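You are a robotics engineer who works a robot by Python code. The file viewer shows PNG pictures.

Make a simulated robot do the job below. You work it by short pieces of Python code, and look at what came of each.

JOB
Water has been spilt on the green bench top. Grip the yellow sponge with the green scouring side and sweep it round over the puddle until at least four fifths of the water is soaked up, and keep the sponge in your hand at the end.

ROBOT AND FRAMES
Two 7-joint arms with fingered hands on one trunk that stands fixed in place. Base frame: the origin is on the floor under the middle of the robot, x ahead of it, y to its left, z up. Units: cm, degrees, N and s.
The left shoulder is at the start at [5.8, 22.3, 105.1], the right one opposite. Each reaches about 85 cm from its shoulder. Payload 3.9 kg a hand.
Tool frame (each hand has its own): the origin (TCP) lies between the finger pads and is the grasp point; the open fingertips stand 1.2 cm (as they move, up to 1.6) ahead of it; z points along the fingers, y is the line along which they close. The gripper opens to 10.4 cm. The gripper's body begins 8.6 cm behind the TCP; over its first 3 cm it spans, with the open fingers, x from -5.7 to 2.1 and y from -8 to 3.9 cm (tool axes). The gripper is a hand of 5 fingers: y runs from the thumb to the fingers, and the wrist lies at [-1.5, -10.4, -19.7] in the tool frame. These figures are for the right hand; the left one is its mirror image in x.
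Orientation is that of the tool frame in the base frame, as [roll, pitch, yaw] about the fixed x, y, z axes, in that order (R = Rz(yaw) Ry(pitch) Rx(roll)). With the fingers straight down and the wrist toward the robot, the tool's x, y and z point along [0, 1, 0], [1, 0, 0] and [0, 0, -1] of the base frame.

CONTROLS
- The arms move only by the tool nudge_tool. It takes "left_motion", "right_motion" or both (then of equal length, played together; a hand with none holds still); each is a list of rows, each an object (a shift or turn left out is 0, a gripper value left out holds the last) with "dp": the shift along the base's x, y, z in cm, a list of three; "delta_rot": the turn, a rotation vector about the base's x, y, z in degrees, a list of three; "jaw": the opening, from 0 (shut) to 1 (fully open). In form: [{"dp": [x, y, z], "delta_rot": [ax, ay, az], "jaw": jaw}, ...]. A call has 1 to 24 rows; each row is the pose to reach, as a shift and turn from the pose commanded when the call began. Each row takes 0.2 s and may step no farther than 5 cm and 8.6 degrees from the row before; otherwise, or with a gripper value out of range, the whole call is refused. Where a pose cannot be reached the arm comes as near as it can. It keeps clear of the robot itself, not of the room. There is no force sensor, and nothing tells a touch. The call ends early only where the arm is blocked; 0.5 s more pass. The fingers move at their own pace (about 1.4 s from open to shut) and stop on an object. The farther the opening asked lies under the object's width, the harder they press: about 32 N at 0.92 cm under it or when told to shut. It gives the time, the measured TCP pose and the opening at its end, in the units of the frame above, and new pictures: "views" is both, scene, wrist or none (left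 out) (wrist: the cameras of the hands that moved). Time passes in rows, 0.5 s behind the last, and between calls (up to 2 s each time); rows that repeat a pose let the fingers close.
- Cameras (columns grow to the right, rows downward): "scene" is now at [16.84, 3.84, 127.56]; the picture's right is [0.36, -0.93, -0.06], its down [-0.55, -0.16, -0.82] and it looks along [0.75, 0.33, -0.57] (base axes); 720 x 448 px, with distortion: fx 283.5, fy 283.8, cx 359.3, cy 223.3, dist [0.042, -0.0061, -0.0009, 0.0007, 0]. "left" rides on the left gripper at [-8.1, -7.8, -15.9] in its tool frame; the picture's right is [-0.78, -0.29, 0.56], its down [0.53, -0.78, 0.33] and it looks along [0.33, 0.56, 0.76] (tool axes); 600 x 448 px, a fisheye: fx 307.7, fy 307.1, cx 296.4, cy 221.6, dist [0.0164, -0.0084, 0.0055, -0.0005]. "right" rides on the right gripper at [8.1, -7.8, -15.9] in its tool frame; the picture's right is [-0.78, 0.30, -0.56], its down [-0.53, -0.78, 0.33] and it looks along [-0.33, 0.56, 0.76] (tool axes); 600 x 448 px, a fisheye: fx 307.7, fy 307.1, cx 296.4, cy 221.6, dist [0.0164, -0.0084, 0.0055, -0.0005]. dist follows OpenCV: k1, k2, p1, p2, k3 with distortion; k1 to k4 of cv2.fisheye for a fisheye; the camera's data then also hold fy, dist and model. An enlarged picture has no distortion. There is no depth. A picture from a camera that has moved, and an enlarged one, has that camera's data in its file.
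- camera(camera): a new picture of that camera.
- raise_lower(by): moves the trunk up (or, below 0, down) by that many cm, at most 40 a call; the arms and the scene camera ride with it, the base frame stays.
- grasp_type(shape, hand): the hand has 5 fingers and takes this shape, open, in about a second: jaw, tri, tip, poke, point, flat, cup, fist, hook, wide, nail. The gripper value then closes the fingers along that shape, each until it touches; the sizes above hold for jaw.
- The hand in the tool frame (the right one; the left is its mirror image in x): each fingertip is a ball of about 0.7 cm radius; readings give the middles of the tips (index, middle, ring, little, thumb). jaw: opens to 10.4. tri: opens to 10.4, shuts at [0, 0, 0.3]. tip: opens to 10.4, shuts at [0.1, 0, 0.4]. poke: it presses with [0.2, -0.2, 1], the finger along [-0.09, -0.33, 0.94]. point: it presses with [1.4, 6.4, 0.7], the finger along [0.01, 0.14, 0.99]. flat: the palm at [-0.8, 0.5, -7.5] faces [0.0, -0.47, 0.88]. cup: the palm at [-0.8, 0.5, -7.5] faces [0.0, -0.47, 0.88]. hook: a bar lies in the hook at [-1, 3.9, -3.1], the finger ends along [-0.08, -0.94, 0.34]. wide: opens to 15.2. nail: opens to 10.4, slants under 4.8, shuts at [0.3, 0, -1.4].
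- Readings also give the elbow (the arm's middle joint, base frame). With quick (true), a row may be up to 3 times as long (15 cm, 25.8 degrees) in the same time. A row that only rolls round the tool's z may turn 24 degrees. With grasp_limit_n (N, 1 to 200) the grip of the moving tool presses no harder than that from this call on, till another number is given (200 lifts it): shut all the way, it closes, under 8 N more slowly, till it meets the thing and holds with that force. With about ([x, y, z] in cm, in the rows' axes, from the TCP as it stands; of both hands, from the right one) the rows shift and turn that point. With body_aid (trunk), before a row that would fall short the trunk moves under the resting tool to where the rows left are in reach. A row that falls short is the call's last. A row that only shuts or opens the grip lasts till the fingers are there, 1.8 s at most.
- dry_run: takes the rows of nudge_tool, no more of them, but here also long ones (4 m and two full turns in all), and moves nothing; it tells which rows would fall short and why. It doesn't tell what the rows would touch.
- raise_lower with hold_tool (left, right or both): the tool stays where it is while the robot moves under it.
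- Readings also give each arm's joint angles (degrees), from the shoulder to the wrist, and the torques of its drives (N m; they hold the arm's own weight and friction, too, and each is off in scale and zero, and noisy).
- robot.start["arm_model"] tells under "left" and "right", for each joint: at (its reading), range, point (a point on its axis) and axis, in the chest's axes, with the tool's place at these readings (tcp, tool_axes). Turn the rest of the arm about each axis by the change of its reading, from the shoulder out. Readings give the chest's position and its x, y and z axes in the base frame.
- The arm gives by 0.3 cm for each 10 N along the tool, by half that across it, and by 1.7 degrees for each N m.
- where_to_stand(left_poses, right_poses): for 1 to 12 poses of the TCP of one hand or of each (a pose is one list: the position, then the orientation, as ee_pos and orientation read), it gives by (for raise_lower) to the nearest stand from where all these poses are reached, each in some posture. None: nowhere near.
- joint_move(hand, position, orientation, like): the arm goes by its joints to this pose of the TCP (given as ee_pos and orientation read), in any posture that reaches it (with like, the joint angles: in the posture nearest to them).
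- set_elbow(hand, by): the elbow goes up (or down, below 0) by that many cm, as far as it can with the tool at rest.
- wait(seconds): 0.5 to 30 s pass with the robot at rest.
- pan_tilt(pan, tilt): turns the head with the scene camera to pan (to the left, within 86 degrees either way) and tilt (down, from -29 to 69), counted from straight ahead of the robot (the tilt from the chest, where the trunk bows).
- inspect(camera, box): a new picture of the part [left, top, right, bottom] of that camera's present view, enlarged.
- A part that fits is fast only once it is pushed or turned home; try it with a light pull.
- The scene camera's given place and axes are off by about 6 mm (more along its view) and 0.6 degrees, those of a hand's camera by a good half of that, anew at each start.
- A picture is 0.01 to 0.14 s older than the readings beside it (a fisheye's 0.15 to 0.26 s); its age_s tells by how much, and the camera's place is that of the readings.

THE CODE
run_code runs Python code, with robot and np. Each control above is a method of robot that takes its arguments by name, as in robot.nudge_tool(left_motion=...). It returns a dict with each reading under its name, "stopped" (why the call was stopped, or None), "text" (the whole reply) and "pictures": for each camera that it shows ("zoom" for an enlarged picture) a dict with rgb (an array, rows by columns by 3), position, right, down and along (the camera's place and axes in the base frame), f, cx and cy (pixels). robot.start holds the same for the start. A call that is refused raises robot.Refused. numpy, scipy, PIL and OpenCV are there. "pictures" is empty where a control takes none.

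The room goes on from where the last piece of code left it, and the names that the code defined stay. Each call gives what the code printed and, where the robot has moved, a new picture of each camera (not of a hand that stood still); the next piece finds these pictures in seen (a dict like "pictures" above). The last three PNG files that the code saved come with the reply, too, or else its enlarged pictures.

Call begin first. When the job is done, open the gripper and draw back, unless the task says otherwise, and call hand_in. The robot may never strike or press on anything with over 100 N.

Request:
begin()

```text
The code runs in /workdir/runs/start0.
t: 0.0
left_ee_pos: [37.77, 43.21, 91.8]
left_orientation: [-179.8, -0.1, 89.8]
left_width: 10.36
left_shape: jaw
left_fingertips: [[-0.64, 5.74, 0.34], [1.08, 5.83, 0.43], [2.82, 6.01, 0.03], [4.32, 5.7, -1.95], [0.03, -5.85, 0.24]]
left_joint angles: [-12.7, 70.0, 50.4, 127.5, 75.6, -88.1, 21.3]
left_joint torques: [4.51, 11.79, 5.91, 1.76, -0.21, 0.54, -0.12]
left_elbow: [3.24, 53.46, 95.72]
right_ee_pos: [42.8, 8.76, 100.23]
right_orientation: [-179.9, 0.0, 89.9]
right_width: 10.36
right_shape: jaw
right_fingertips: [[0.64, 5.84, 0.22], [-1.16, 5.82, 0.45], [-2.81, 5.94, -0.07], [-4.38, 5.71, -1.87], [0.02, -5.97, 0.32]]
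right_joint angles: [127.6, 5.3, -88.7, 103.6, -98.6, 92.5, -82.0]
right_joint torques: [13.29, 2.19, 8.51, -0.92, -1.09, 0.26, -0.08]
right_elbow: [34.56, -23.37, 120.26]
trunk travel left (down, up): [-17.5, 21.6]
chest position: [1.91, 0.24, 105.71]
chest axes: [[0.9859, -0.0006, -0.1674], [0.0002, 1.0, -0.0023], [0.1674, 0.0022, 0.9859]]
head pan, tilt: [21.4, 25.8]
at 0 s; pictures: scene, right, left
```

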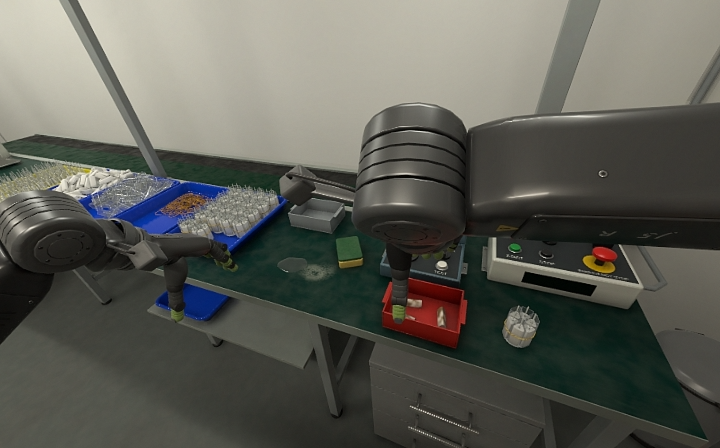

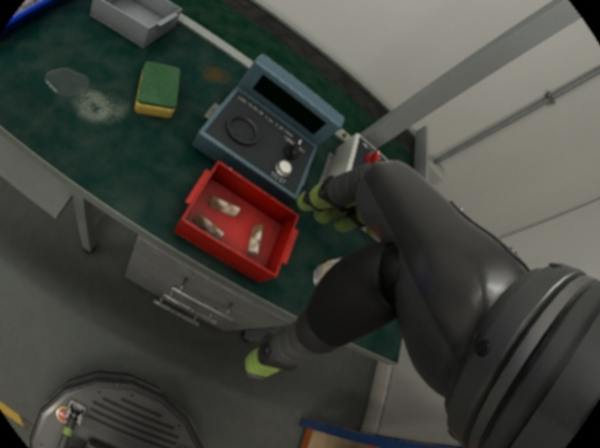

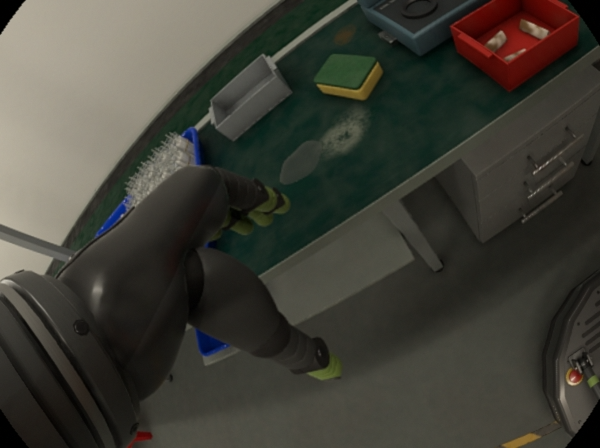

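```python
print(robot.start.keys())
for k,v in robot.start['pictures'].items():
    print(k,{a:b for a,b in v.items() if a!='rgb'})
print(robot.start['arm_model'])
z1=robot.inspect(camera='scene',box=[260,200,400,300])
z2=robot.inspect(camera='left',box=[260,30,410,200])
z3=robot.inspect(camera='right',box=[30,30,210,150])
for z in (z1,z2,z3):
    print(z['text'])
    print({a:b for a,b in z['pictures']['zoom'].items() if a!='rgb'})
```

```text
dict_keys(['stopped', 'text', 't', 'left_ee_pos', 'left_orientation', 'left_width', 'left_shape', 'left_fingertips', 'left_joint angles', 'left_joint torques', 'left_elbow', 'right_ee_pos', 'right_orientation', 'right_width', 'right_shape', 'right_fingertips', 'right_joint angles', 'right_joint torques', 'right_elbow', 'trunk travel left (down, up)', 'chest position', 'chest axes', 'head pan, tilt', 'pictures', 'arm_model'])
scene {'position': array([ 16.84,   3.84, 127.56]), 'right': array([ 0.3599, -0.9311, -0.059 ]), 'down': array([-0.5499, -0.1606, -0.8197]), 'along': array([ 0.7537,  0.3275, -0.5698]), 'f': 283.5, 'cx': 359.3, 'cy': 223.3, 'fy': 283.8, 'dist': array([ 0.042 , -0.0061, -0.0009,  0.0007,  0.    ]), 'model': 'radial', 'age_s': 0.033}
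right {'position': array([ 35.02,  16.69, 116.07]), 'right': array([ 0.2963, -0.775 ,  0.5581]), 'down': array([-0.7772, -0.5353, -0.3308]), 'along': array([ 0.5551, -0.3358, -0.761 ]), 'f': 307.7, 'cx': 296.4, 'cy': 221.6, 'fy': 307.1, 'dist': array([ 0.0164, -0.0084,  0.0055, -0.0005]), 'model': 'fisheye', 'age_s': 0.19}
left {'position': array([ 29.87,  35.1 , 107.54]), 'right': array([-0.2962, -0.7778, -0.5545]), 'down': array([-0.7772,  0.5337, -0.3333]), 'along': array([ 0.5552,  0.3321, -0.7625]), 'f': 307.7, 'cx': 296.4, 'cy': 221.6, 'fy': 307.1, 'dist': array([ 0.0164, -0.0084,  0.0055, -0.0005]), 'model': 'fisheye', 'age_s': 0.186}
{'left': {'at': [-12.68, 70.01, 50.4, 127.55, 75.64, -88.05, 21.25], 'range': [[-66.0, 170.0], [-23.0, 147.0], [-147.0, 147.0], [2.0, 144.0], [-164.0, 164.0], [-115.0, 115.0], [-172.0, 172.0]], 'point': [[3.89, 15.11, 0.09], [3.89, 22.06, 0.1], [3.15, 31.3, -3.16], [2.99, 53.4, -9.62], [10.25, 51.67, -3.14], [23.91, 44.17, 10.27], [27.91, 44.18, 6.49]], 'axis': [[0.0004, -1.0, -0.0023], [0.9758, 0.0009, -0.2186], [0.0751, -0.9405, 0.3314], [0.621, -0.216, -0.7535], [-0.6643, 0.3651, -0.6522], [-0.249, -0.9309, -0.2675], [-0.7269, -0.0029, 0.6867]], 'slides': [False, False, False, False, False, False, False], 'tcp': [37.51, 42.74, -7.44], 'tool_axes': [[0.0001, 1.0, 0.0043], [0.9859, -0.0008, 0.1673], [0.1673, 0.0042, -0.9859]]}, 'right': {'at': [127.56, 5.32, -88.65, 103.63, -98.6, 92.53, -81.96], 'range': [[-66.0, 170.0], [-23.0, 147.0], [-147.0, 147.0], [2.0, 144.0], [-164.0, 164.0], [-115.0, 115.0], [-172.0, 172.0]], 'point': [[3.91, -15.6, 0.01], [3.91, -22.55, 0.0], [11.66, -23.47, 5.97], [29.87, -23.63, 20.05], [30.18, -13.77, 20.61], [27.54, 6.57, 19.22], [31.53, 6.59, 15.44]], 'axis': [[0.0004, -1.0, -0.0023], [0.6102, 0.002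, -0.7922], [0.7888, -0.0938, 0.6074], [-0.6118, -0.0255, 0.7906], [-0.1288, 0.9894, -0.0678], [-0.6803, -0.1379, -0.7199], [0.7265, 0.0029, -0.6871]], 'slides': [False, False, False, False, False, False, False], 'tcp': [41.12, 8.14, 1.52], 'tool_axes': [[-0.0008, 1.0, 0.0034], [0.986, 0.0002, 0.1667], [0.1667, 0.0035, -0.986]]}}
4.51 times; it has an f, cx and cy of its own
{'position': array([ 16.84,   3.84, 127.56]), 'right': array([ 0.3599, -0.9311, -0.059 ]), 'down': array([-0.5499, -0.1606, -0.8197]), 'along': array([ 0.7537,  0.3275, -0.5698]), 'f': 1279.4, 'cx': 491.3, 'cy': 104.9, 'age_s': 0.033}
2.85 times; it has an f, cx and cy of its own
{'position': array([ 29.87,  35.1 , 107.54]), 'right': array([-0.2962, -0.7778, -0.5545]), 'down': array([-0.7772,  0.5337, -0.3333]), 'along': array([ 0.5552,  0.3321, -0.7625]), 'f': 877.2, 'cx': 163.8, 'cy': 661.8, 'age_s': 0.186}
1.73 times; it has an f, cx and cy of its own
{'position': array([ 35.02,  16.69, 116.07]), 'right': array([ 0.2963, -0.775 ,  0.5581]), 'down': array([-0.7772, -0.5353, -0.3308]), 'along': array([ 0.5551, -0.3358, -0.761 ]), 'f': 532.3, 'cx': 755.8, 'cy': 637.0, 'age_s': 0.19}
at 0 s; pictures: 002_zoom.png, 003_zoom.png, 004_zoom.png
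```

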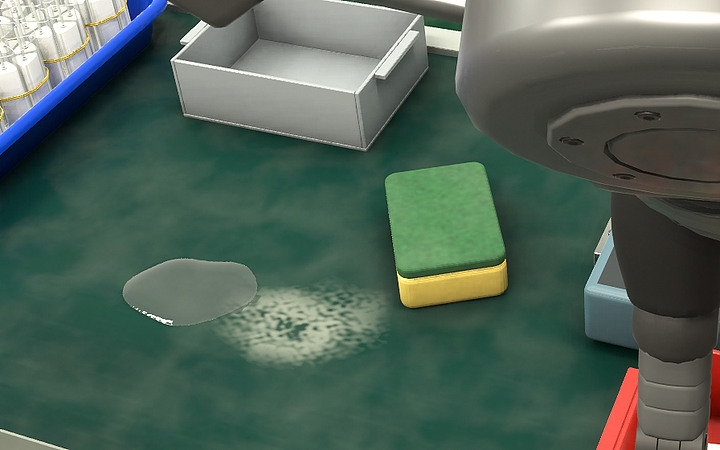

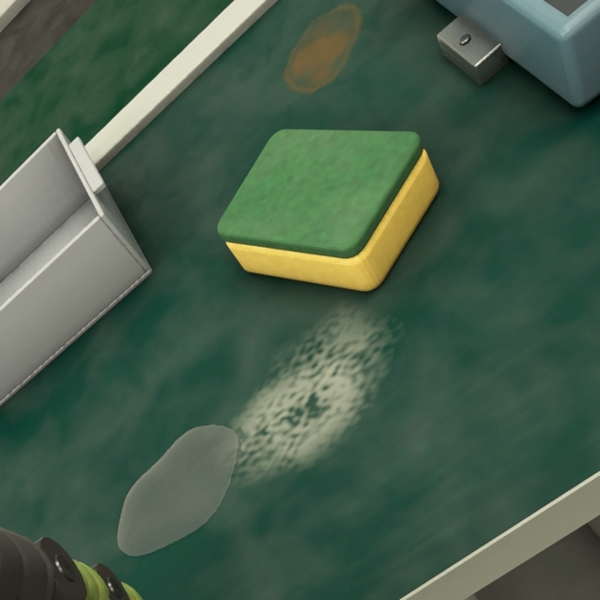

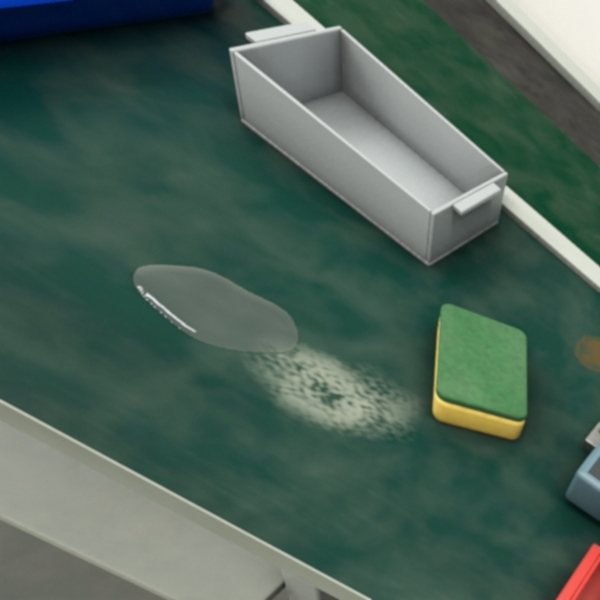

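```python
import cv2
from scipy.spatial.transform import Rotation as Rot
def ray(p,u,v):
    if 'model' in p and p.get('dist') is not None:
        K=np.array([[p['f'],0,p['cx']],[0,p.get('fy',p['f']),p['cy']],[0,0,1.]])
        pt=np.array([[[u,v]]],float)
        if p['model']=='fisheye': x,y=cv2.fisheye.undistortPoints(pt,K,np.array(p['dist'],float))[0,0]
        else: x,y=cv2.undistortPoints(pt,K,np.array(p['dist'],float))[0,0]
    else: x,y=(u-p['cx'])/p['f'],(v-p['cy'])/p['f']
    d=np.array(p['along'])+x*np.array(p['right'])+y*np.array(p['down'])
    return np.array(p['position'],float),d/np.linalg.norm(d)
def tri(obs):
    A=np.zeros((3,3));b=np.zeros(3);R=[ray(*o) for o in obs]
    for o,d in R:
        M=np.eye(3)-np.outer(d,d);A+=M;b+=M@o
    X=np.linalg.solve(A,b)
    return X.round(2),[round(float(np.linalg.norm(np.cross(X-o,d))),2) for o,d in R]
def onz(p,u,v,z):
    o,d=ray(p,u,v);return (o+d*(z-o[2])/d[2]).round(2)
def proj(p,X):
    X=np.array(X,float)-p['position'];c=np.array([X@p['right'],X@p['down'],X@p['along']])
    if 'model' in p:
        K=np.array([[p['f'],0,p['cx']],[0,p.get('fy',p['f']),p['cy']],[0,0,1.]])
        if p['model']=='fisheye': return cv2.fisheye.projectPoints(c.reshape(1,1,3),np.zeros(3),np.zeros(3),K,np.array(p['dist'],float))[0][0,0]
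        return cv2.projectPoints(c.reshape(1,1,3),np.zeros(3),np.zeros(3),K,np.array(p['dist'],float))[0][0,0]
    return np.array([p['cx']+p['f']*c[0]/c[2],p['cy']+p['f']*c[1]/c[2]])
S,L,Rr=[z['pictures']['zoom'] for z in (z1,z2,z3)]
for n,a,b,c in [('FL',(384,175),(215,238),(441,302)),('FR',(483,160),(275,127),(526,326)),('NR',(508,260),(426,131),(528,422)),('NL',(396,275),(356,258),(436,398)),('binbot',(365,150),(151,271),(429,264)),('bintop',(356,94),(101,215),(430,209))]:
    print(n,tri([(S,*a),(L,*b),(Rr,*c)]), tri([(L,*b),(Rr,*c)]), tri([(S,*a),(L,*b)]))
```

```text
FL (array([73.21, 36.5 , 77.58]), [0.4, 0.1, 0.36]) (array([72.42, 36.46, 78.04]), [0.03, 0.03]) (array([73.96, 36.53, 77.13]), [0.16, 0.16])
FR (array([76.37, 30.89, 78.08]), [0.31, 0.11, 0.41]) (array([75.5 , 30.95, 78.74]), [0.16, 0.16]) (array([76.79, 30.75, 77.74]), [0.0, 0.0])
NR (array([68.07, 25.95, 77.8 ]), [0.19, 0.1, 0.24]) (array([67.63, 26.04, 78.15]), [0.1, 0.1]) (array([68.43, 25.9 , 77.62]), [0.02, 0.02])
NL (array([64.75, 31.64, 77.65]), [0.37, 0.12, 0.26]) (array([64.39, 31.67, 77.77]), [0.03, 0.03]) (array([65.2 , 31.65, 77.38]), [0.21, 0.21])
binbot (array([78.61, 40.79, 74.92]), [0.33, 0.01, 0.33]) (array([77.76, 40.68, 75.49]), [0.02, 0.02]) (array([79.41, 40.89, 74.44]), [0.03, 0.03])
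bintop (array([78.44, 40.9 , 79.86]), [0.45, 0.04, 0.46]) (array([77.31, 40.77, 80.6 ]), [0.04, 0.04]) (array([79.45, 40.99, 79.26]), [0.07, 0.07])
at 0 s; pictures: none, as the robot has not moved
```

```python
for z in (74.8,):
    print([onz(S,*p,z)[:2].tolist() for p in [(123,292),(140,272),(180,259),(240,263),(257,285),(245,305),(205,322),(170,325),(140,312)]])
    print([onz(L,*p,z)[:2].tolist() for p in [(122,550),(122,505),(150,468),(200,427),(232,430),(238,455),(215,515),(180,540)]])
    print([onz(Rr,*p,z)[:2].tolist() for p in [(134,275),(160,265),(210,270),(280,305),(298,335),(285,351),(220,345),(160,312)]])
    print('edge',onz(L,405,598,z),onz(L,598,472,z),onz(Rr,0,400,z),onz(Rr,365,598,z))
    print('bin',onz(S,185,116,z),onz(S,365,150,z),onz(S,428,68,z))
    print('blue',onz(S,0,178,z),onz(S,150,45,z))
    print('tester',onz(S,586,337,z),onz(L,580,105,z))
def Rm(o): return Rot.from_euler('xyz',o,degrees=True)
st=robot.start
print(robot.where_to_stand(left_poses=[[70.5,31.3,77,180,0,30],[70.5,31.3,88,180,0,30],[60,42,77,180,0,30],[55,47,77,180,0,30]])['text'])
r=robot.dry_run(left_motion=[{'dp':[20,-5,0],'delta_rot':[0,0,-40]},{'dp':[32.7,-11.9,-2],'delta_rot':[0,0,-60]},{'dp':[32.7,-11.9,-15],'delta_rot':[0,0,-60]},{'dp':[22,0,-15],'delta_rot':[0,0,-60]}])
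print(r['text'])
```

```text
[[61.52, 48.71], [63.4, 48.74], [65.22, 46.96], [66.04, 43.08], [64.59, 41.03], [62.82, 40.85], [60.81, 42.41], [59.95, 44.3], [60.34, 46.67]]
[[61.42, 49.31], [64.15, 48.35], [65.09, 46.0], [65.19, 42.49], [63.52, 41.06], [61.83, 41.39], [59.46, 43.84], [59.51, 46.08]]
[[60.64, 49.12], [62.42, 49.07], [64.41, 47.61], [65.38, 43.75], [64.06, 41.55], [62.25, 41.11], [59.72, 43.37], [59.36, 46.62]]
edge [49.36 38.02 74.8 ] [49.44 29.39 74.8 ] [49.12 46.13 74.8 ] [49.22 26.5  74.8 ]
bin [78.97 55.31 74.8 ] [79.03 40.66 74.8 ] [89.85 40.57 74.8 ]
blue [68.72 63.87 74.8 ] [86.76 63.53 74.8 ]
tester [66.51 20.59 74.8 ] [66.39 19.99 74.8 ]
by: None
left hand would fall short: row 2, 3, 4 (row 2: joint 1, 2 at its end (1 is at the shoulder); short by 2.5 cm and 3.0 degrees; another posture of the arm reaches the last pose; with body_aid the robot looks for a place from which the rows are in reach)
left fingertips at the last pose, as now bent (base frame): [[62.0, 37.7, 76.6], [63.6, 38.5, 76.5], [65.1, 39.3, 76.9], [66.2, 40.3, 78.8], [56.7, 48.2, 76.7]]
at 0 s; pictures: scene
```

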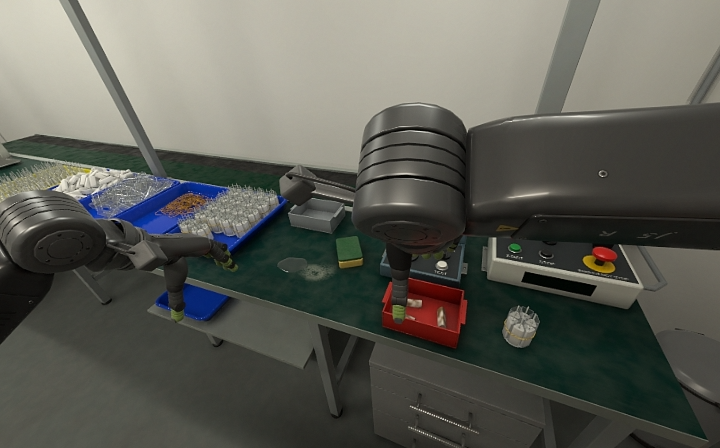

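```python
def ori(yaw,tilt=0,roll=0):
    # tilt: about the closing line, + leans the fingertips toward tool +x
    R=Rm([180,0,yaw])*Rot.from_euler('y',tilt,degrees=True)*Rot.from_euler('x',roll,degrees=True)
    return R
for tilt in (0,10,15,20,25):
    o=ori(30,tilt).as_euler('xyz',degrees=True).round(1).tolist()
    print(tilt,o,ori(30,tilt).as_matrix()[:,2].round(2))
    for P in ([70.5,31.3,77],[70.5,31.3,86],[62.5,45,77],[66,49,77]):
        print('   ',P,robot.where_to_stand(left_poses=[P+o])['text'])
o=ori(120).as_euler('xyz',degrees=True).round(1).tolist()
for P in ([70.5,31.3,77],[70.5,31.3,86],[62.5,45,77],[66,49,77]):
    print('   ',P,robot.where_to_stand(left_poses=[P+o])['text'])
```

```text
0 [180.0, 0.0, 30.0] [ 0. -0. -1.]
    [70.5, 31.3, 77] by: -10.0
    [70.5, 31.3, 86] by: None
    [62.5, 45, 77] by: -10.0
    [66, 49, 77] by: None
10 [180.0, -10.0, 30.0] [ 0.15  0.09 -0.98]
    [70.5, 31.3, 77] by: -10.0
    [70.5, 31.3, 86] by: -10.0
    [62.5, 45, 77] by: -10.0
    [66, 49, 77] by: -10.0
15 [180.0, -15.0, 30.0] [ 0.22  0.13 -0.97]
    [70.5, 31.3, 77] by: -10.0
    [70.5, 31.3, 86] by: -10.0
    [62.5, 45, 77] by: -10.0
    [66, 49, 77] by: -10.0
20 [180.0, -20.0, 30.0] [ 0.3   0.17 -0.94]
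    [70.5, 31.3, 77] by: -10.0
    [70.5, 31.3, 86] by: -10.0
    [62.5, 45, 77] by: -10.0
    [66, 49, 77] by: -10.0
25 [180.0, -25.0, 30.0] [ 0.37  0.21 -0.91]
    [70.5, 31.3, 77] by: -10.0
    [70.5, 31.3, 86] by: -10.0
    [62.5, 45, 77] by: -10.0
    [66, 49, 77] by: -10.0
    [70.5, 31.3, 77] by: -10.0
    [70.5, 31.3, 86] by: -10.0
    [62.5, 45, 77] by: -10.0
    [66, 49, 77] by: -10.0
at 0 s; pictures: scene
```

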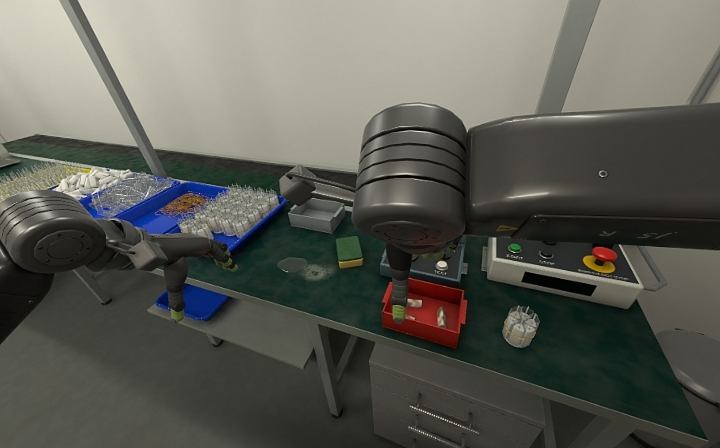

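```python
r=robot.raise_lower(by=-10,hold_tool='left')
print(r['text'])
```

```text
t: 2.3
left_ee_pos: [37.68, 43.25, 91.82]
left_orientation: [-179.8, 0.0, 89.8]
left_width: 10.37
left_shape: jaw
left_fingertips: [[-0.64, 5.74, 0.34], [1.08, 5.83, 0.43], [2.82, 6.01, 0.03], [4.32, 5.7, -1.95], [0.03, -5.85, 0.24]]
left_joint angles: [1.8, 79.3, 69.4, 124.0, 92.6, -104.9, 24.7]
left_joint torques: [3.43, 12.92, 4.82, -0.71, -0.31, 0.57, -0.11]
left_elbow: [9.98, 54.83, 89.22]
right_ee_pos: [42.64, 8.63, 90.26]
right_orientation: [-179.7, 0.1, 90.0]
right_width: 10.36
right_shape: jaw
right_fingertips: [[0.64, 5.84, 0.22], [-1.16, 5.82, 0.45], [-2.81, 5.94, -0.07], [-4.38, 5.71, -1.87], [0.02, -5.97, 0.32]]
right_joint angles: [135.6, 3.5, -79.4, 108.7, -97.5, 102.8, -76.6]
right_joint torques: [12.09, 2.34, 8.2, -1.15, -1.11, 0.24, -0.11]
right_elbow: [40.08, -22.36, 108.03]
trunk travel left (down, up): [-7.5, 31.6]
chest position: [7.09, 0.14, 94.62]
chest axes: [[0.9398, -0.0008, -0.3417], [0.0, 1.0, -0.0024], [0.3417, 0.0022, 0.9398]]
head pan, tilt: [21.4, 25.8]
at 2 s; pictures: scene, right
```

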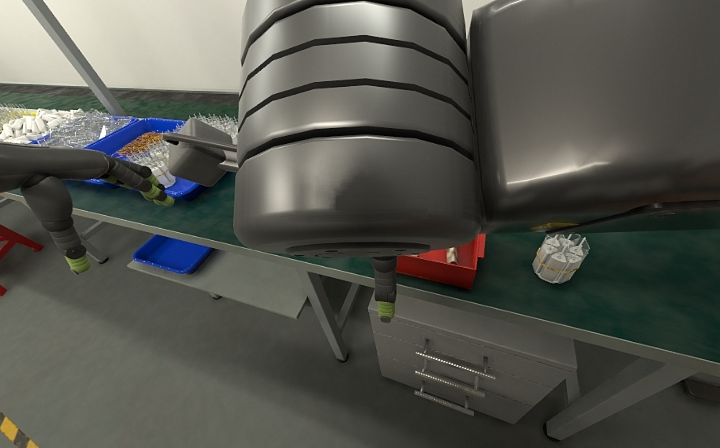

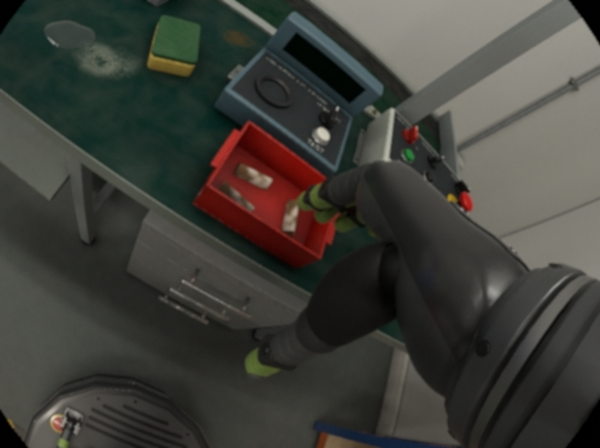

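```python
def lin(dp,rot=(0,0,0),n=None,jaw=None,step=3.0,rstep=6.0):
    dp=np.array(dp,float);rot=np.array(rot,float)
    if n is None: n=int(max(1,np.ceil(np.linalg.norm(dp)/step),np.ceil(np.linalg.norm(rot)/rstep)))
    rows=[]
    for i in range(1,n+1):
        d={'dp':(dp*i/n).tolist(),'delta_rot':(rot*i/n).tolist()}
        if jaw is not None: d['jaw']=jaw
        rows.append(d)
    return rows
rows=lin([-1,-24,2])
d=robot.dry_run(right_motion=rows);print(d['text'])
```

```text
every row is in reach
right fingertips at the last pose, as now bent (base frame): [[47.5, -14.9, 92.0], [47.6, -16.6, 91.9], [47.6, -18.3, 92.3], [47.4, -19.8, 94.2], [35.8, -15.5, 92.1]]
at 2 s; pictures: scene
```

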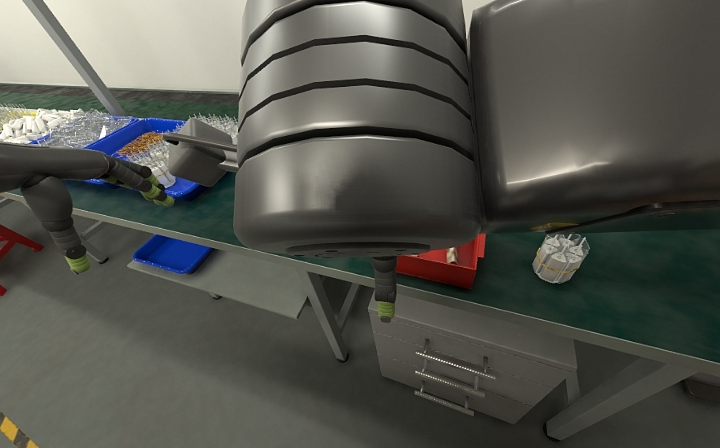

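```python
r=robot.nudge_tool(right_motion=rows);print(r['text'])
r=robot.pan_tilt(pan=40,tilt=28);print(r['text'])
```

```text
t: 5.2
left_ee_pos: [37.73, 43.24, 91.78]
left_orientation: [-179.8, 0.0, 89.8]
left_width: 10.37
left_shape: jaw
left_fingertips: [[-0.64, 5.74, 0.34], [1.08, 5.83, 0.43], [2.82, 6.01, 0.03], [4.32, 5.7, -1.95], [0.03, -5.85, 0.24]]
left_joint angles: [1.7, 79.2, 69.2, 123.8, 92.5, -104.7, 24.4]
left_joint torques: [4.2, 12.15, 5.0, -0.22, -0.25, 0.48, -0.12]
left_elbow: [9.87, 54.78, 89.0]
right_ee_pos: [41.88, -15.42, 92.23]
right_orientation: [-180.0, 0.2, 90.1]
right_width: 10.36
right_shape: jaw
right_fingertips: [[0.64, 5.84, 0.22], [-1.16, 5.82, 0.45], [-2.81, 5.94, -0.07], [-4.38, 5.71, -1.87], [0.02, -5.97, 0.32]]
right_joint angles: [140.7, 50.8, -77.3, 134.0, -87.4, 98.3, -97.1]
right_joint torques: [9.66, -3.05, 7.27, -1.92, -1.07, 0.08, -0.1]
right_elbow: [29.75, -46.32, 105.06]
right joints allow a turn about the tool's z of: [290.0, -60.0]
trunk travel left (down, up): [-7.5, 31.6]
chest position: [7.04, 0.02, 94.62]
chest axes: [[0.9399, -0.0004, -0.3414], [0.0, 1.0, -0.001], [0.3414, 0.0009, 0.9399]]
head pan, tilt: [21.4, 25.8]
t: 6.4
left_ee_pos: [37.73, 43.24, 91.77]
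left_orientation: [-179.8, 0.0, 89.8]
left_width: 10.37
left_shape: jaw
left_fingertips: [[-0.64, 5.74, 0.34], [1.08, 5.83, 0.43], [2.82, 6.01, 0.03], [4.32, 5.7, -1.95], [0.03, -5.85, 0.24]]
left_joint angles: [1.7, 79.1, 69.2, 123.8, 92.5, -104.7, 24.4]
left_joint torques: [3.86, 12.54, 5.01, -0.37, -0.22, 0.51, -0.13]
left_elbow: [9.83, 55.07, 89.0]
right_ee_pos: [41.89, -15.43, 92.23]
right_orientation: [-180.0, 0.2, 90.1]
right_width: 10.36
right_shape: jaw
right_fingertips: [[0.64, 5.84, 0.22], [-1.16, 5.82, 0.45], [-2.81, 5.94, -0.07], [-4.38, 5.71, -1.87], [0.02, -5.97, 0.32]]
right_joint angles: [140.7, 50.8, -77.3, 134.0, -87.4, 98.3, -97.1]
right_joint torques: [9.59, -3.6, 7.33, -1.71, -1.1, 0.05, -0.06]
right_elbow: [29.75, -46.32, 105.06]
trunk travel left (down, up): [-7.5, 31.6]
chest position: [7.04, 0.02, 94.62]
chest axes: [[0.9399, -0.0003, -0.3414], [0.0, 1.0, -0.001], [0.3414, 0.0009, 0.9399]]
head pan, tilt: [39.9, 28.0]
at 6 s; pictures: scene, right
```

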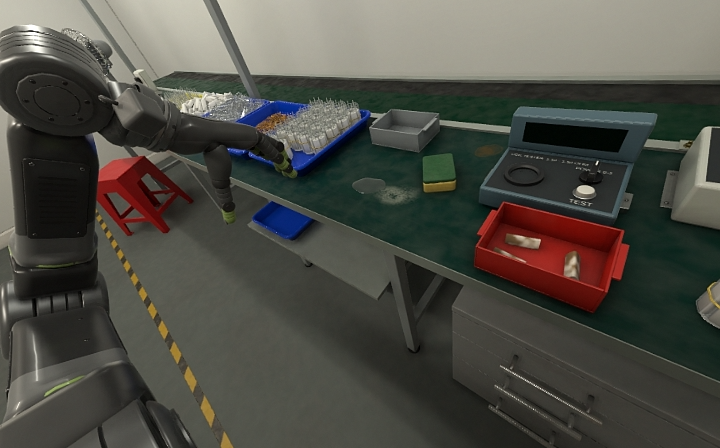

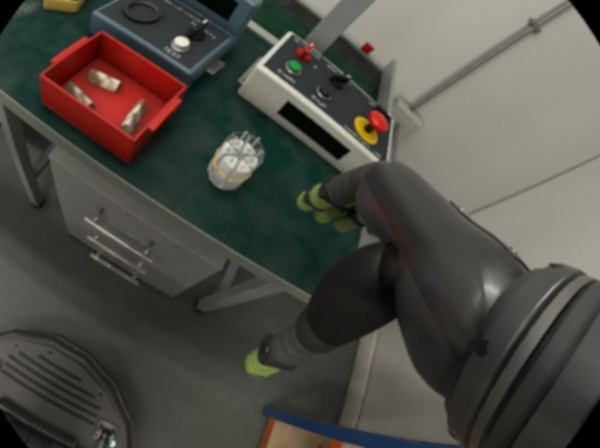

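```python
def rel(cur_p,cur_o,P,R):
    return (np.array(P,float)-np.array(cur_p)).tolist(),(R*Rm(cur_o).inv()).as_rotvec(degrees=True).tolist()
cp,co=r['left_ee_pos'],r['left_orientation']
for tilt in (0,8,12):
    R=ori(30,tilt)
    rows=[]
    for P in ([68,33,88],[70.3,31.2,84],[70.3,31.2,77],[70.3,31.2,81],[62.5,45,81],[62.5,45,77],[65,48,77],[59,48,77],[59,42,77]):
        a,b=rel(cp,co,P,R);rows.append({'dp':a,'delta_rot':b})
    print(tilt,robot.dry_run(left_motion=rows)['text'])
z=robot.inspect(camera='scene',box=[335,130,475,220]);S2=z['pictures']['zoom']
```

```text
0 every row is in reach
left fingertips at the last pose, as now bent (base frame): [[61.3, 36.5, 76.9], [62.8, 37.3, 76.8], [64.4, 38.0, 77.2], [65.5, 39.1, 79.1], [56.0, 46.9, 76.9]]
8 every row is in reach
left fingertips at the last pose, as now bent (base frame): [[61.4, 36.5, 76.8], [62.9, 37.3, 76.9], [64.3, 38.0, 77.6], [65.2, 38.9, 79.6], [56.0, 46.9, 76.9]]
12 every row is in reach
left fingertips at the last pose, as now bent (base frame): [[61.4, 36.5, 76.7], [62.9, 37.3, 77.0], [64.3, 38.0, 77.7], [65.1, 38.8, 79.9], [56.0, 47.0, 76.9]]
at 6 s; pictures: scene, 043_zoom.png
```

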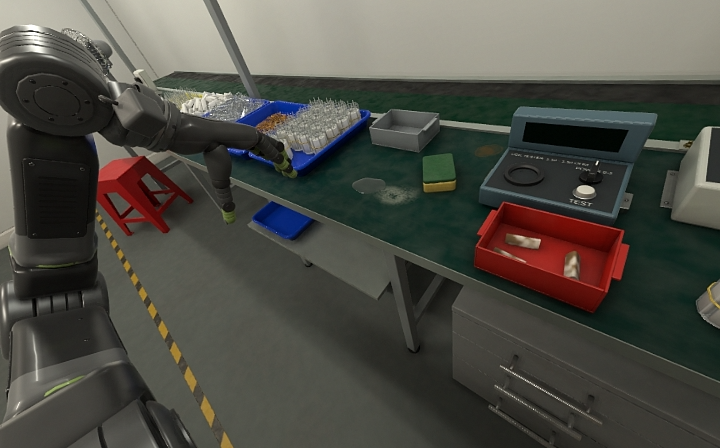

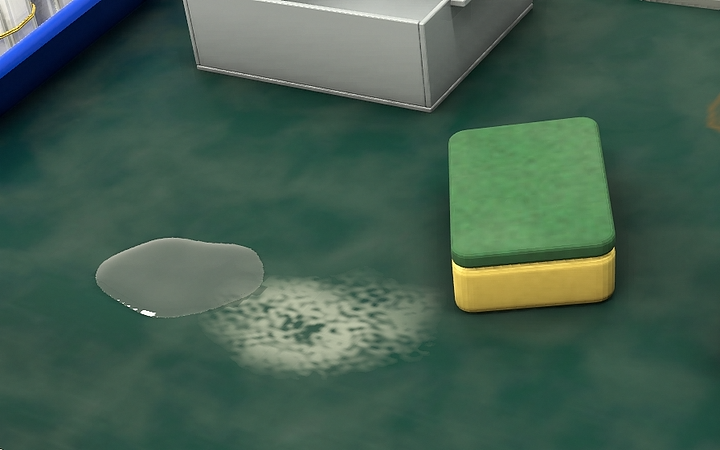

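```python
cur={'p':r['left_ee_pos'],'o':r['left_orientation']}
def go(P,R,step=2.5,rstep=5,jaw=None,views='none',**kw):
    global r
    a,b=rel(cur['p'],cur['o'],P,R)
    r=robot.nudge_tool(left_motion=lin(a,b,step=step,rstep=rstep,jaw=jaw),views=views,**kw)
    cur['p']=list(P);cur['o']=R.as_euler('xyz',degrees=True).tolist()
    show(r)
    return r
def show(r):
    print('t',r['t'],'stopped',r['stopped'],'pos',r['left_ee_pos'],r['left_orientation'],'w',r['left_width'],'\n  q',r['left_joint angles'],'tau',r['left_joint torques'],'elbow',r['left_elbow'],'chest',r['chest position'])
RG=ori(30,5)
go([67,33,88],RG)
```

```text
t 9.5 stopped None pos [66.79, 32.84, 88.05] [179.7, -4.9, 30.1] w 10.37 
  q [-40.7, 132.0, 65.2, 61.9, 134.0, -69.4, -54.1] tau [17.4, 5.37, 6.49, -1.4, 0.65, 0.38, -0.15] elbow [31.34, 45.63, 104.1] chest [7.21, 0.02, 94.33]
at 10 s; pictures: scene, left
```

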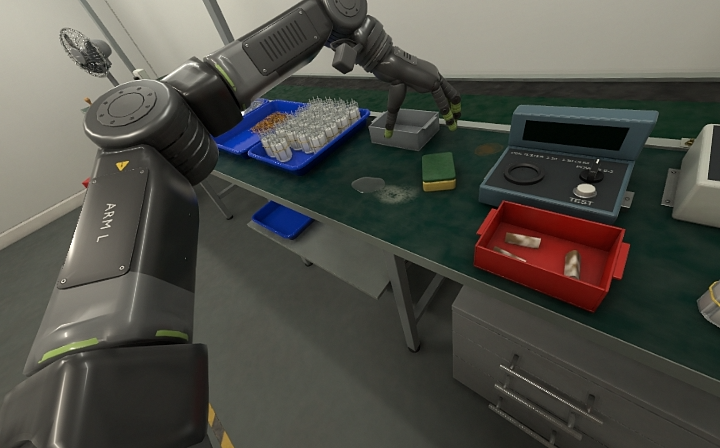

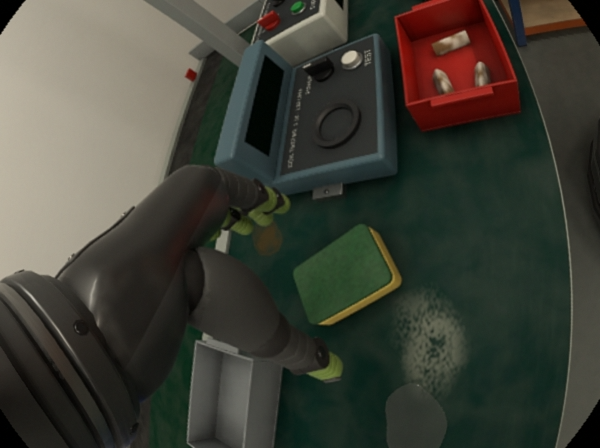

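```python
L2=robot.inspect(camera='left',box=[275,205,425,345])['pictures']['zoom']
S3=robot.inspect(camera='scene',box=[365,95,485,200])['pictures']['zoom']
L2p=robot.inspect(camera='left',box=[350,320,480,448])['pictures']['zoom']
```

```text
at 10 s; pictures: 047_zoom.png, 048_zoom.png, 049_zoom.png
```

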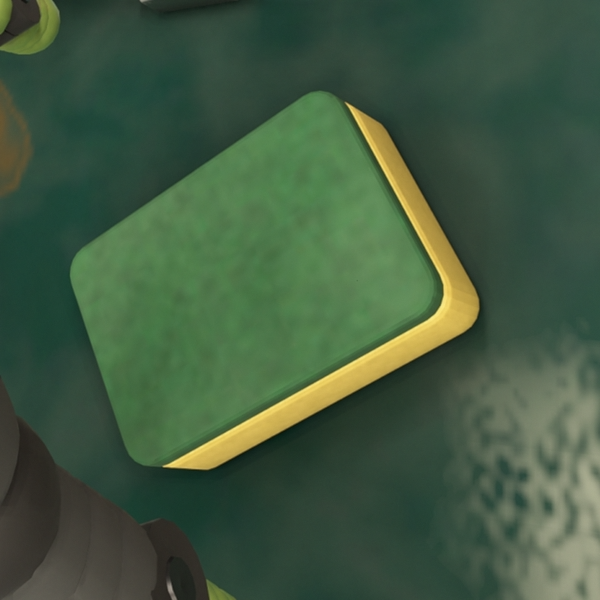

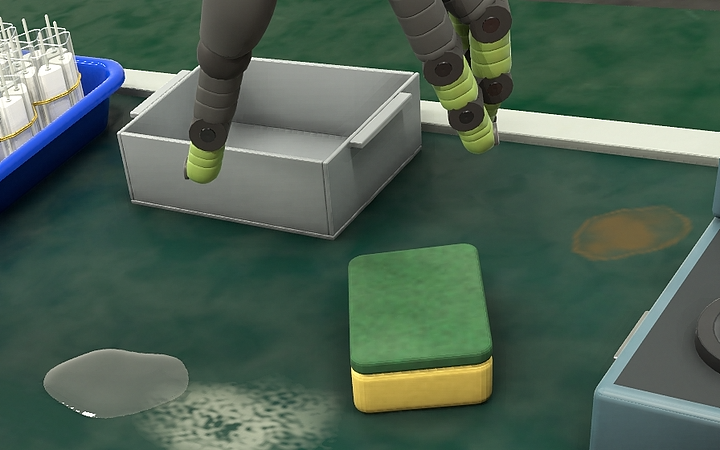

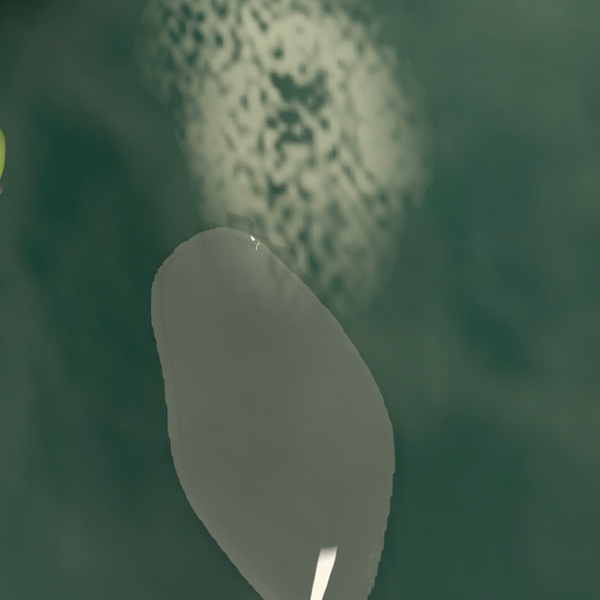

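```python
C={}
for n,a,b,c,d in [('FL',(347,257),(134,474),(212,238),(441,302)),('FR',(477,241),(65,258),(275,127),(526,326)),('NR',(494,356),(328,80),(428,131),(528,422)),('NL',(351,368),(443,303),(354,258),(436,398))]:
    print(n,tri([(S3,*a),(L2,*b)]),tri([(L,*c),(L2,*b)]),tri([(Rr,*d),(L2,*b)]),tri([(S3,*a),(L2,*b),(L,*c),(Rr,*d)]))
    C[n]=tri([(S3,*a),(L2,*b),(L,*c),(Rr,*d)])[0]
print(np.mean(list(C.values()),0))
for a,b in (('NL','FL'),('NR','FR'),('NR','NL'),('FR','FL')):
    v=C[b]-C[a];print(a,b,np.linalg.norm(v),np.degrees(np.arctan2(v[1],v[0])))
print('bottom NL',tri([(S3,355,414),(L2,484,320),(L,375,295)]))
Rc=Rm(r['left_orientation'])
for t in r['left_fingertips']:
    X=np.array(r['left_ee_pos'])+Rc.apply(t);print(X.round(2),proj(S3,X).round(1),proj(seen['left'],X).round(1))
```

```text
FL (array([72.97, 36.4 , 77.8 ]), [0.12, 0.12]) (array([73.33, 36.47, 77.5 ]), [0.12, 0.12]) (array([72.61, 36.39, 78.15]), [0.21, 0.21]) (array([72.91, 36.51, 77.78]), [0.06, 0.25, 0.08, 0.21])
FR (array([76.02, 30.69, 78.01]), [0.13, 0.13]) (array([75.86, 30.76, 78.35]), [0.08, 0.08]) (array([75.04, 30.84, 79.34]), [0.01, 0.01]) (array([75.87, 30.83, 78.31]), [0.33, 0.17, 0.02, 0.39])
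NR (array([67.82, 25.97, 77.81]), [0.16, 0.16]) (array([67.85, 25.95, 78.02]), [0.02, 0.02]) (array([67.77, 25.98, 77.99]), [0.1, 0.1]) (array([67.76, 25.99, 77.93]), [0.2, 0.14, 0.12, 0.07])
NL (array([64.76, 31.63, 77.68]), [0.08, 0.08]) (array([64.92, 31.63, 77.44]), [0.08, 0.08]) (array([64.72, 31.67, 77.54]), [0.18, 0.18]) (array([64.7 , 31.69, 77.61]), [0.04, 0.18, 0.04, 0.19])
[70.31   31.255  77.9075]
NL FL 9.52183805785416 30.416722836574753
NR FR 9.45209500587039 30.828502537139038
NR NL 6.477345135161477 118.2287761813696
FR FL 6.426888827418757 117.52522574374441
bottom NL (array([64.84, 31.68, 74.83]), [0.08, 0.09, 0.03])
[69.14 27.57 87.69] [476.  133.1] [286.2 205.8]
[70.68 28.35 87.74] [474.7 112.3] [269.1 218.1]
[72.23 29.05 88.29] [475.5  81.3] [248.4 226.8]
[73.22 29.99 90.39] [464.8  21.2] [217.  232.3]
[63.9  37.93 87.78] [198.8 162.5] [334.3 366.9]
at 10 s; pictures: none, as the robot has not moved
```

```python
RG=ori(30,4)
go([70.1,31.15,85],RG)
go([70.1,31.15,80],RG,step=1.5)
z=robot.inspect(camera='scene',box=[390,120,490,205]);S4=z['pictures']['zoom']
```

```text
t 11.1 stopped None pos [70.14, 30.97, 85.18] [179.6, -4.1, 30.2] w 10.37 
  q [-46.8, 138.1, 66.2, 53.9, 136.2, -68.0, -56.9] tau [19.57, 4.14, 6.1, -1.16, 0.58, 0.31, -0.11] elbow [34.57, 43.08, 102.43] chest [7.25, -0.01, 94.32]
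t 12.4 stopped None pos [70.08, 30.97, 80.06] [179.7, -4.1, 30.2] w 10.37 
  q [-51.0, 136.1, 65.7, 57.8, 135.6, -62.3, -58.2] tau [20.29, 2.83, 6.51, -0.96, 0.6, 0.36, -0.1] elbow [34.5, 43.77, 100.67] chest [7.26, -0.01, 94.32]
at 12 s; pictures: scene, left, 052_zoom.png
```

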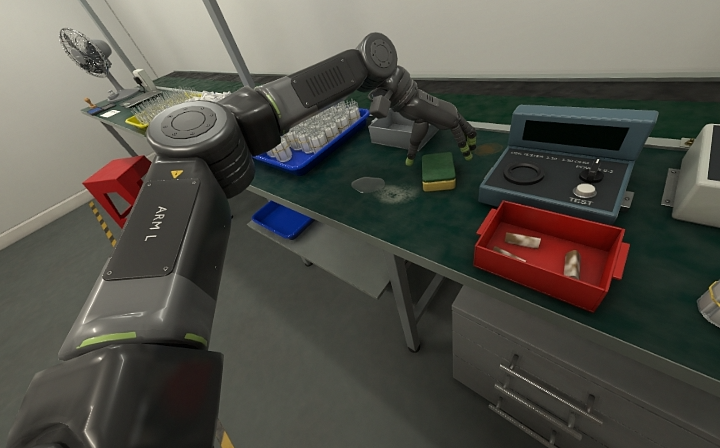

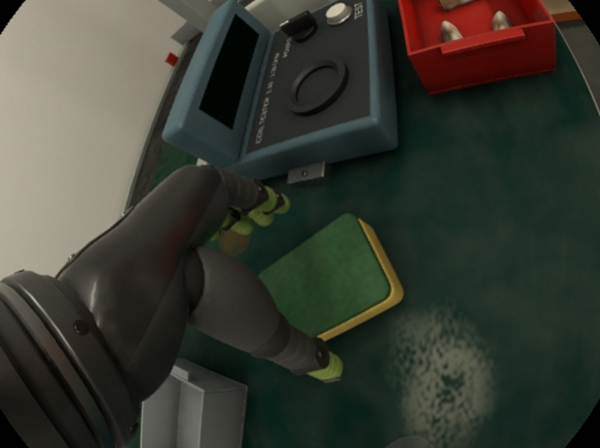

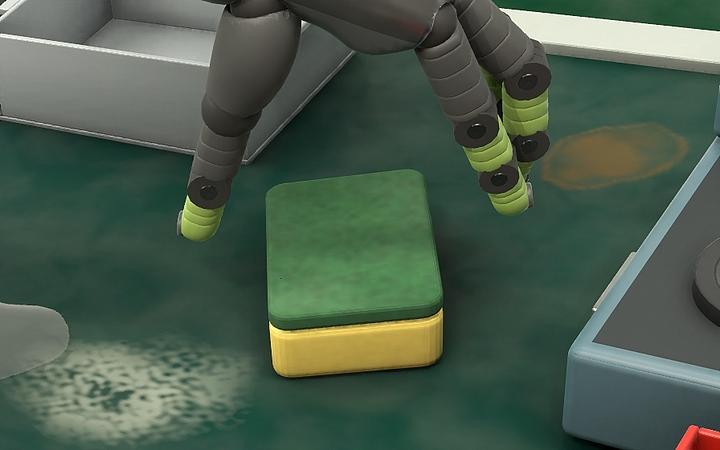

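```python
go([70.15,31.3,79.5],RG,jaw=0.82)
go([70.15,31.3,77.2],RG,step=0.8)
print(r['left_fingertips'])
z=robot.inspect(camera='scene',box=[390,135,490,205]);S4=z['pictures']['zoom']
```

```text
t 13.0 stopped None pos [70.04, 31.23, 79.66] [179.6, -4.1, 30.2] w 8.92 
  q [-51.5, 135.9, 65.7, 57.7, 135.6, -62.0, -58.6] tau [19.07, 3.77, 6.47, -1.38, 0.69, 0.36, -0.16] elbow [34.25, 43.74, 100.0] chest [7.26, -0.01, 94.32]
t 14.1 stopped None pos [70.19, 31.03, 77.38] [179.7, -4.1, 30.2] w 8.4 
  q [-53.8, 135.7, 65.7, 58.2, 135.7, -59.8, -59.7] tau [20.2, 2.47, 6.44, -0.85, 0.53, 0.36, -0.12] elbow [35.12, 43.83, 99.09] chest [7.3, 0.07, 94.45]
[[-0.55, 5.03, 0.33], [1.06, 4.94, 0.4], [2.73, 4.96, -0.12], [4.28, 5.1, -1.66], [-0.03, -5.03, 0.35]]
at 14 s; pictures: scene, left, 056_zoom.png
```

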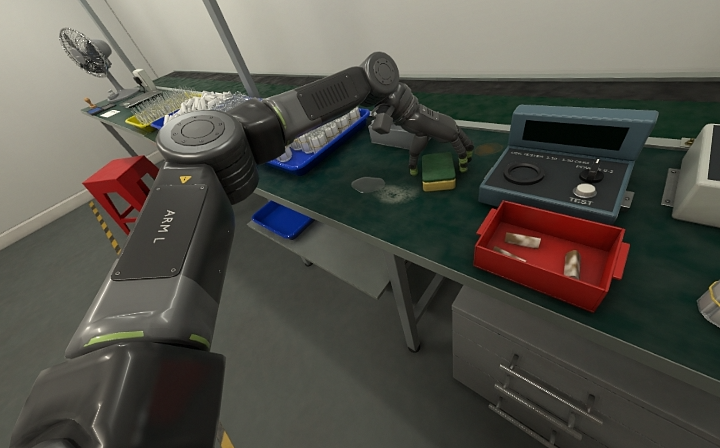

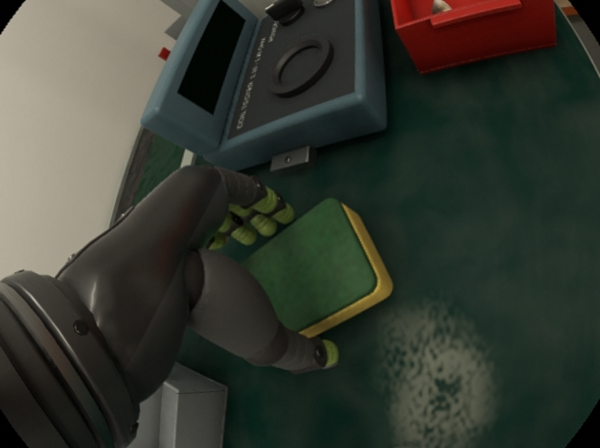

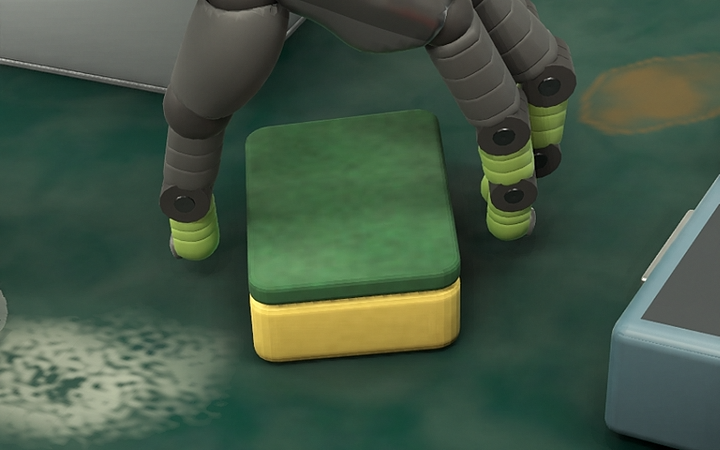

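```python
go([70.15,31.35,76.5],RG,step=0.4)
r=robot.nudge_tool(left_motion=[{'jaw':0.0}]*4,grasp_limit_n=18);show(r)
print(r['text'])
z=robot.inspect(camera='scene',box=[390,135,490,205]);S4=z['pictures']['zoom']
```

```text
t 14.8 stopped None pos [70.24, 31.1, 76.67] [179.6, -4.0, 30.2] w 8.4 
  q [-54.5, 135.5, 65.7, 58.3, 135.7, -59.1, -60.0] tau [19.57, 2.63, 6.48, -0.8, 0.58, 0.39, -0.14] elbow [34.77, 43.73, 98.96] chest [7.29, 0.06, 94.45]
t 17.0 stopped None pos [70.24, 31.09, 76.7] [179.6, -4.1, 30.2] w 4.98 
  q [-54.5, 135.5, 65.7, 58.3, 135.7, -59.1, -60.0] tau [19.88, 2.98, 6.31, -1.29, 0.54, 0.3, -0.12] elbow [34.77, 43.73, 98.96] chest [7.29, 0.06, 94.45]
t: 17.0
left_ee_pos: [70.24, 31.09, 76.7]
left_orientation: [179.6, -4.1, 30.2]
left_width: 4.98
left_shape: jaw
left_fingertips: [[-0.6, 2.8, 0.41], [1.07, 2.5, 0.4], [2.74, 2.46, 0.1], [4.32, 4.32, -1.38], [-0.06, -4.1, 0.28]]
left_joint angles: [-54.5, 135.5, 65.7, 58.3, 135.7, -59.1, -60.0]
left_joint torques: [19.88, 2.98, 6.31, -1.29, 0.54, 0.3, -0.12]
left_elbow: [34.77, 43.73, 98.96]
right_ee_pos: [41.93, -15.47, 92.22]
right_orientation: [-180.0, 0.1, 90.1]
right_width: 10.36
right_shape: jaw
right_fingertips: [[0.64, 5.84, 0.22], [-1.16, 5.82, 0.45], [-2.81, 5.94, -0.07], [-4.38, 5.71, -1.87], [0.02, -5.97, 0.32]]
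right_joint angles: [141.4, 50.8, -77.2, 134.1, -86.9, 98.4, -97.0]
right_joint torques: [9.28, -3.46, 7.27, -1.71, -1.08, 0.04, -0.07]
right_elbow: [29.64, -46.39, 105.04]
left joints allow a turn about the tool's z of: [20.0, -120.0]
trunk travel left (down, up): [-7.5, 31.6]
chest position: [7.29, 0.06, 94.45]
chest axes: [[0.9384, -0.0002, -0.3455], [0.0, 1.0, -0.0004], [0.3455, 0.0004, 0.9384]]
head pan, tilt: [39.9, 28.0]
at 18 s; pictures: scene, left, 060_zoom.png
```

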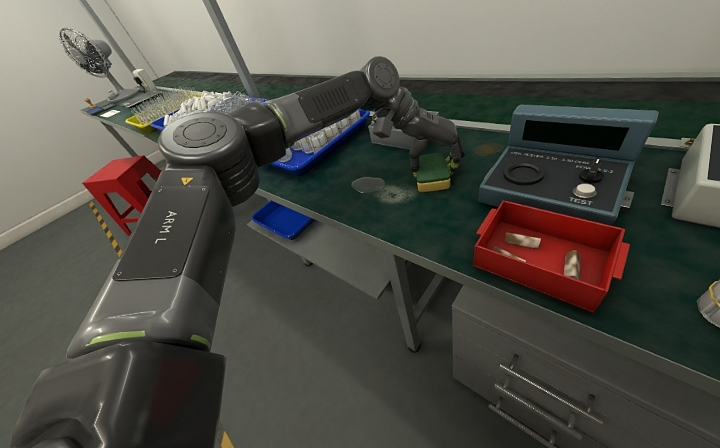

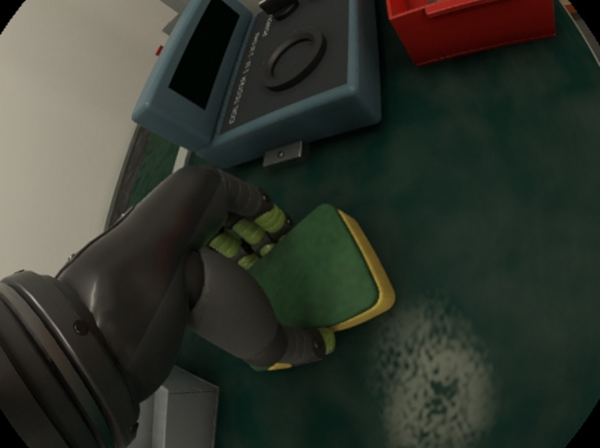

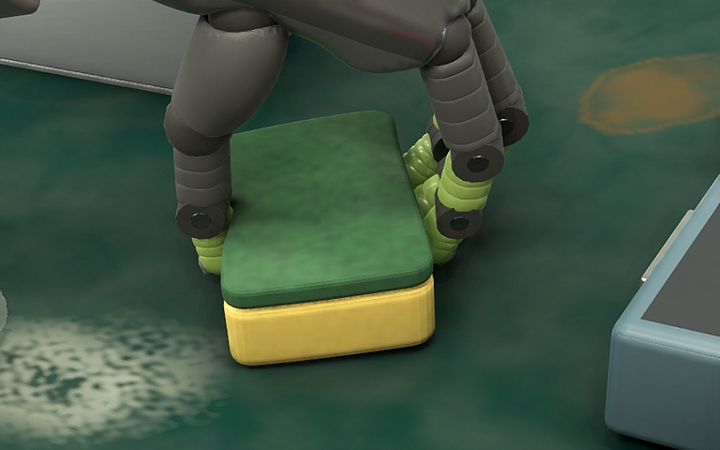

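```python
go([70.15,31.35,79.5],RG,step=0.8)
print(r['left_fingertips'])
z=robot.inspect(camera='scene',box=[390,135,490,205]);S5=z['pictures']['zoom']
L5=robot.inspect(camera='left',box=[240,190,420,380])['pictures']['zoom']
```

```text
t 20.2 stopped None pos [70.13, 31.15, 79.7] [179.6, -4.1, 30.2] w 0.99 
  q [-51.7, 135.9, 65.9, 57.4, 135.6, -62.2, -58.8] tau [19.29, 3.5, 6.56, -1.35, 0.67, 0.28, -0.16] elbow [34.51, 43.84, 100.01] chest [7.29, 0.07, 94.45]
[[-0.43, 0.01, 0.32], [1.14, -0.05, 0.42], [2.8, 0.01, -0.07], [4.31, 4.01, -1.17], [-0.31, -3.24, 0.36]]
at 20 s; pictures: scene, left, 063_zoom.png, 064_zoom.png
```

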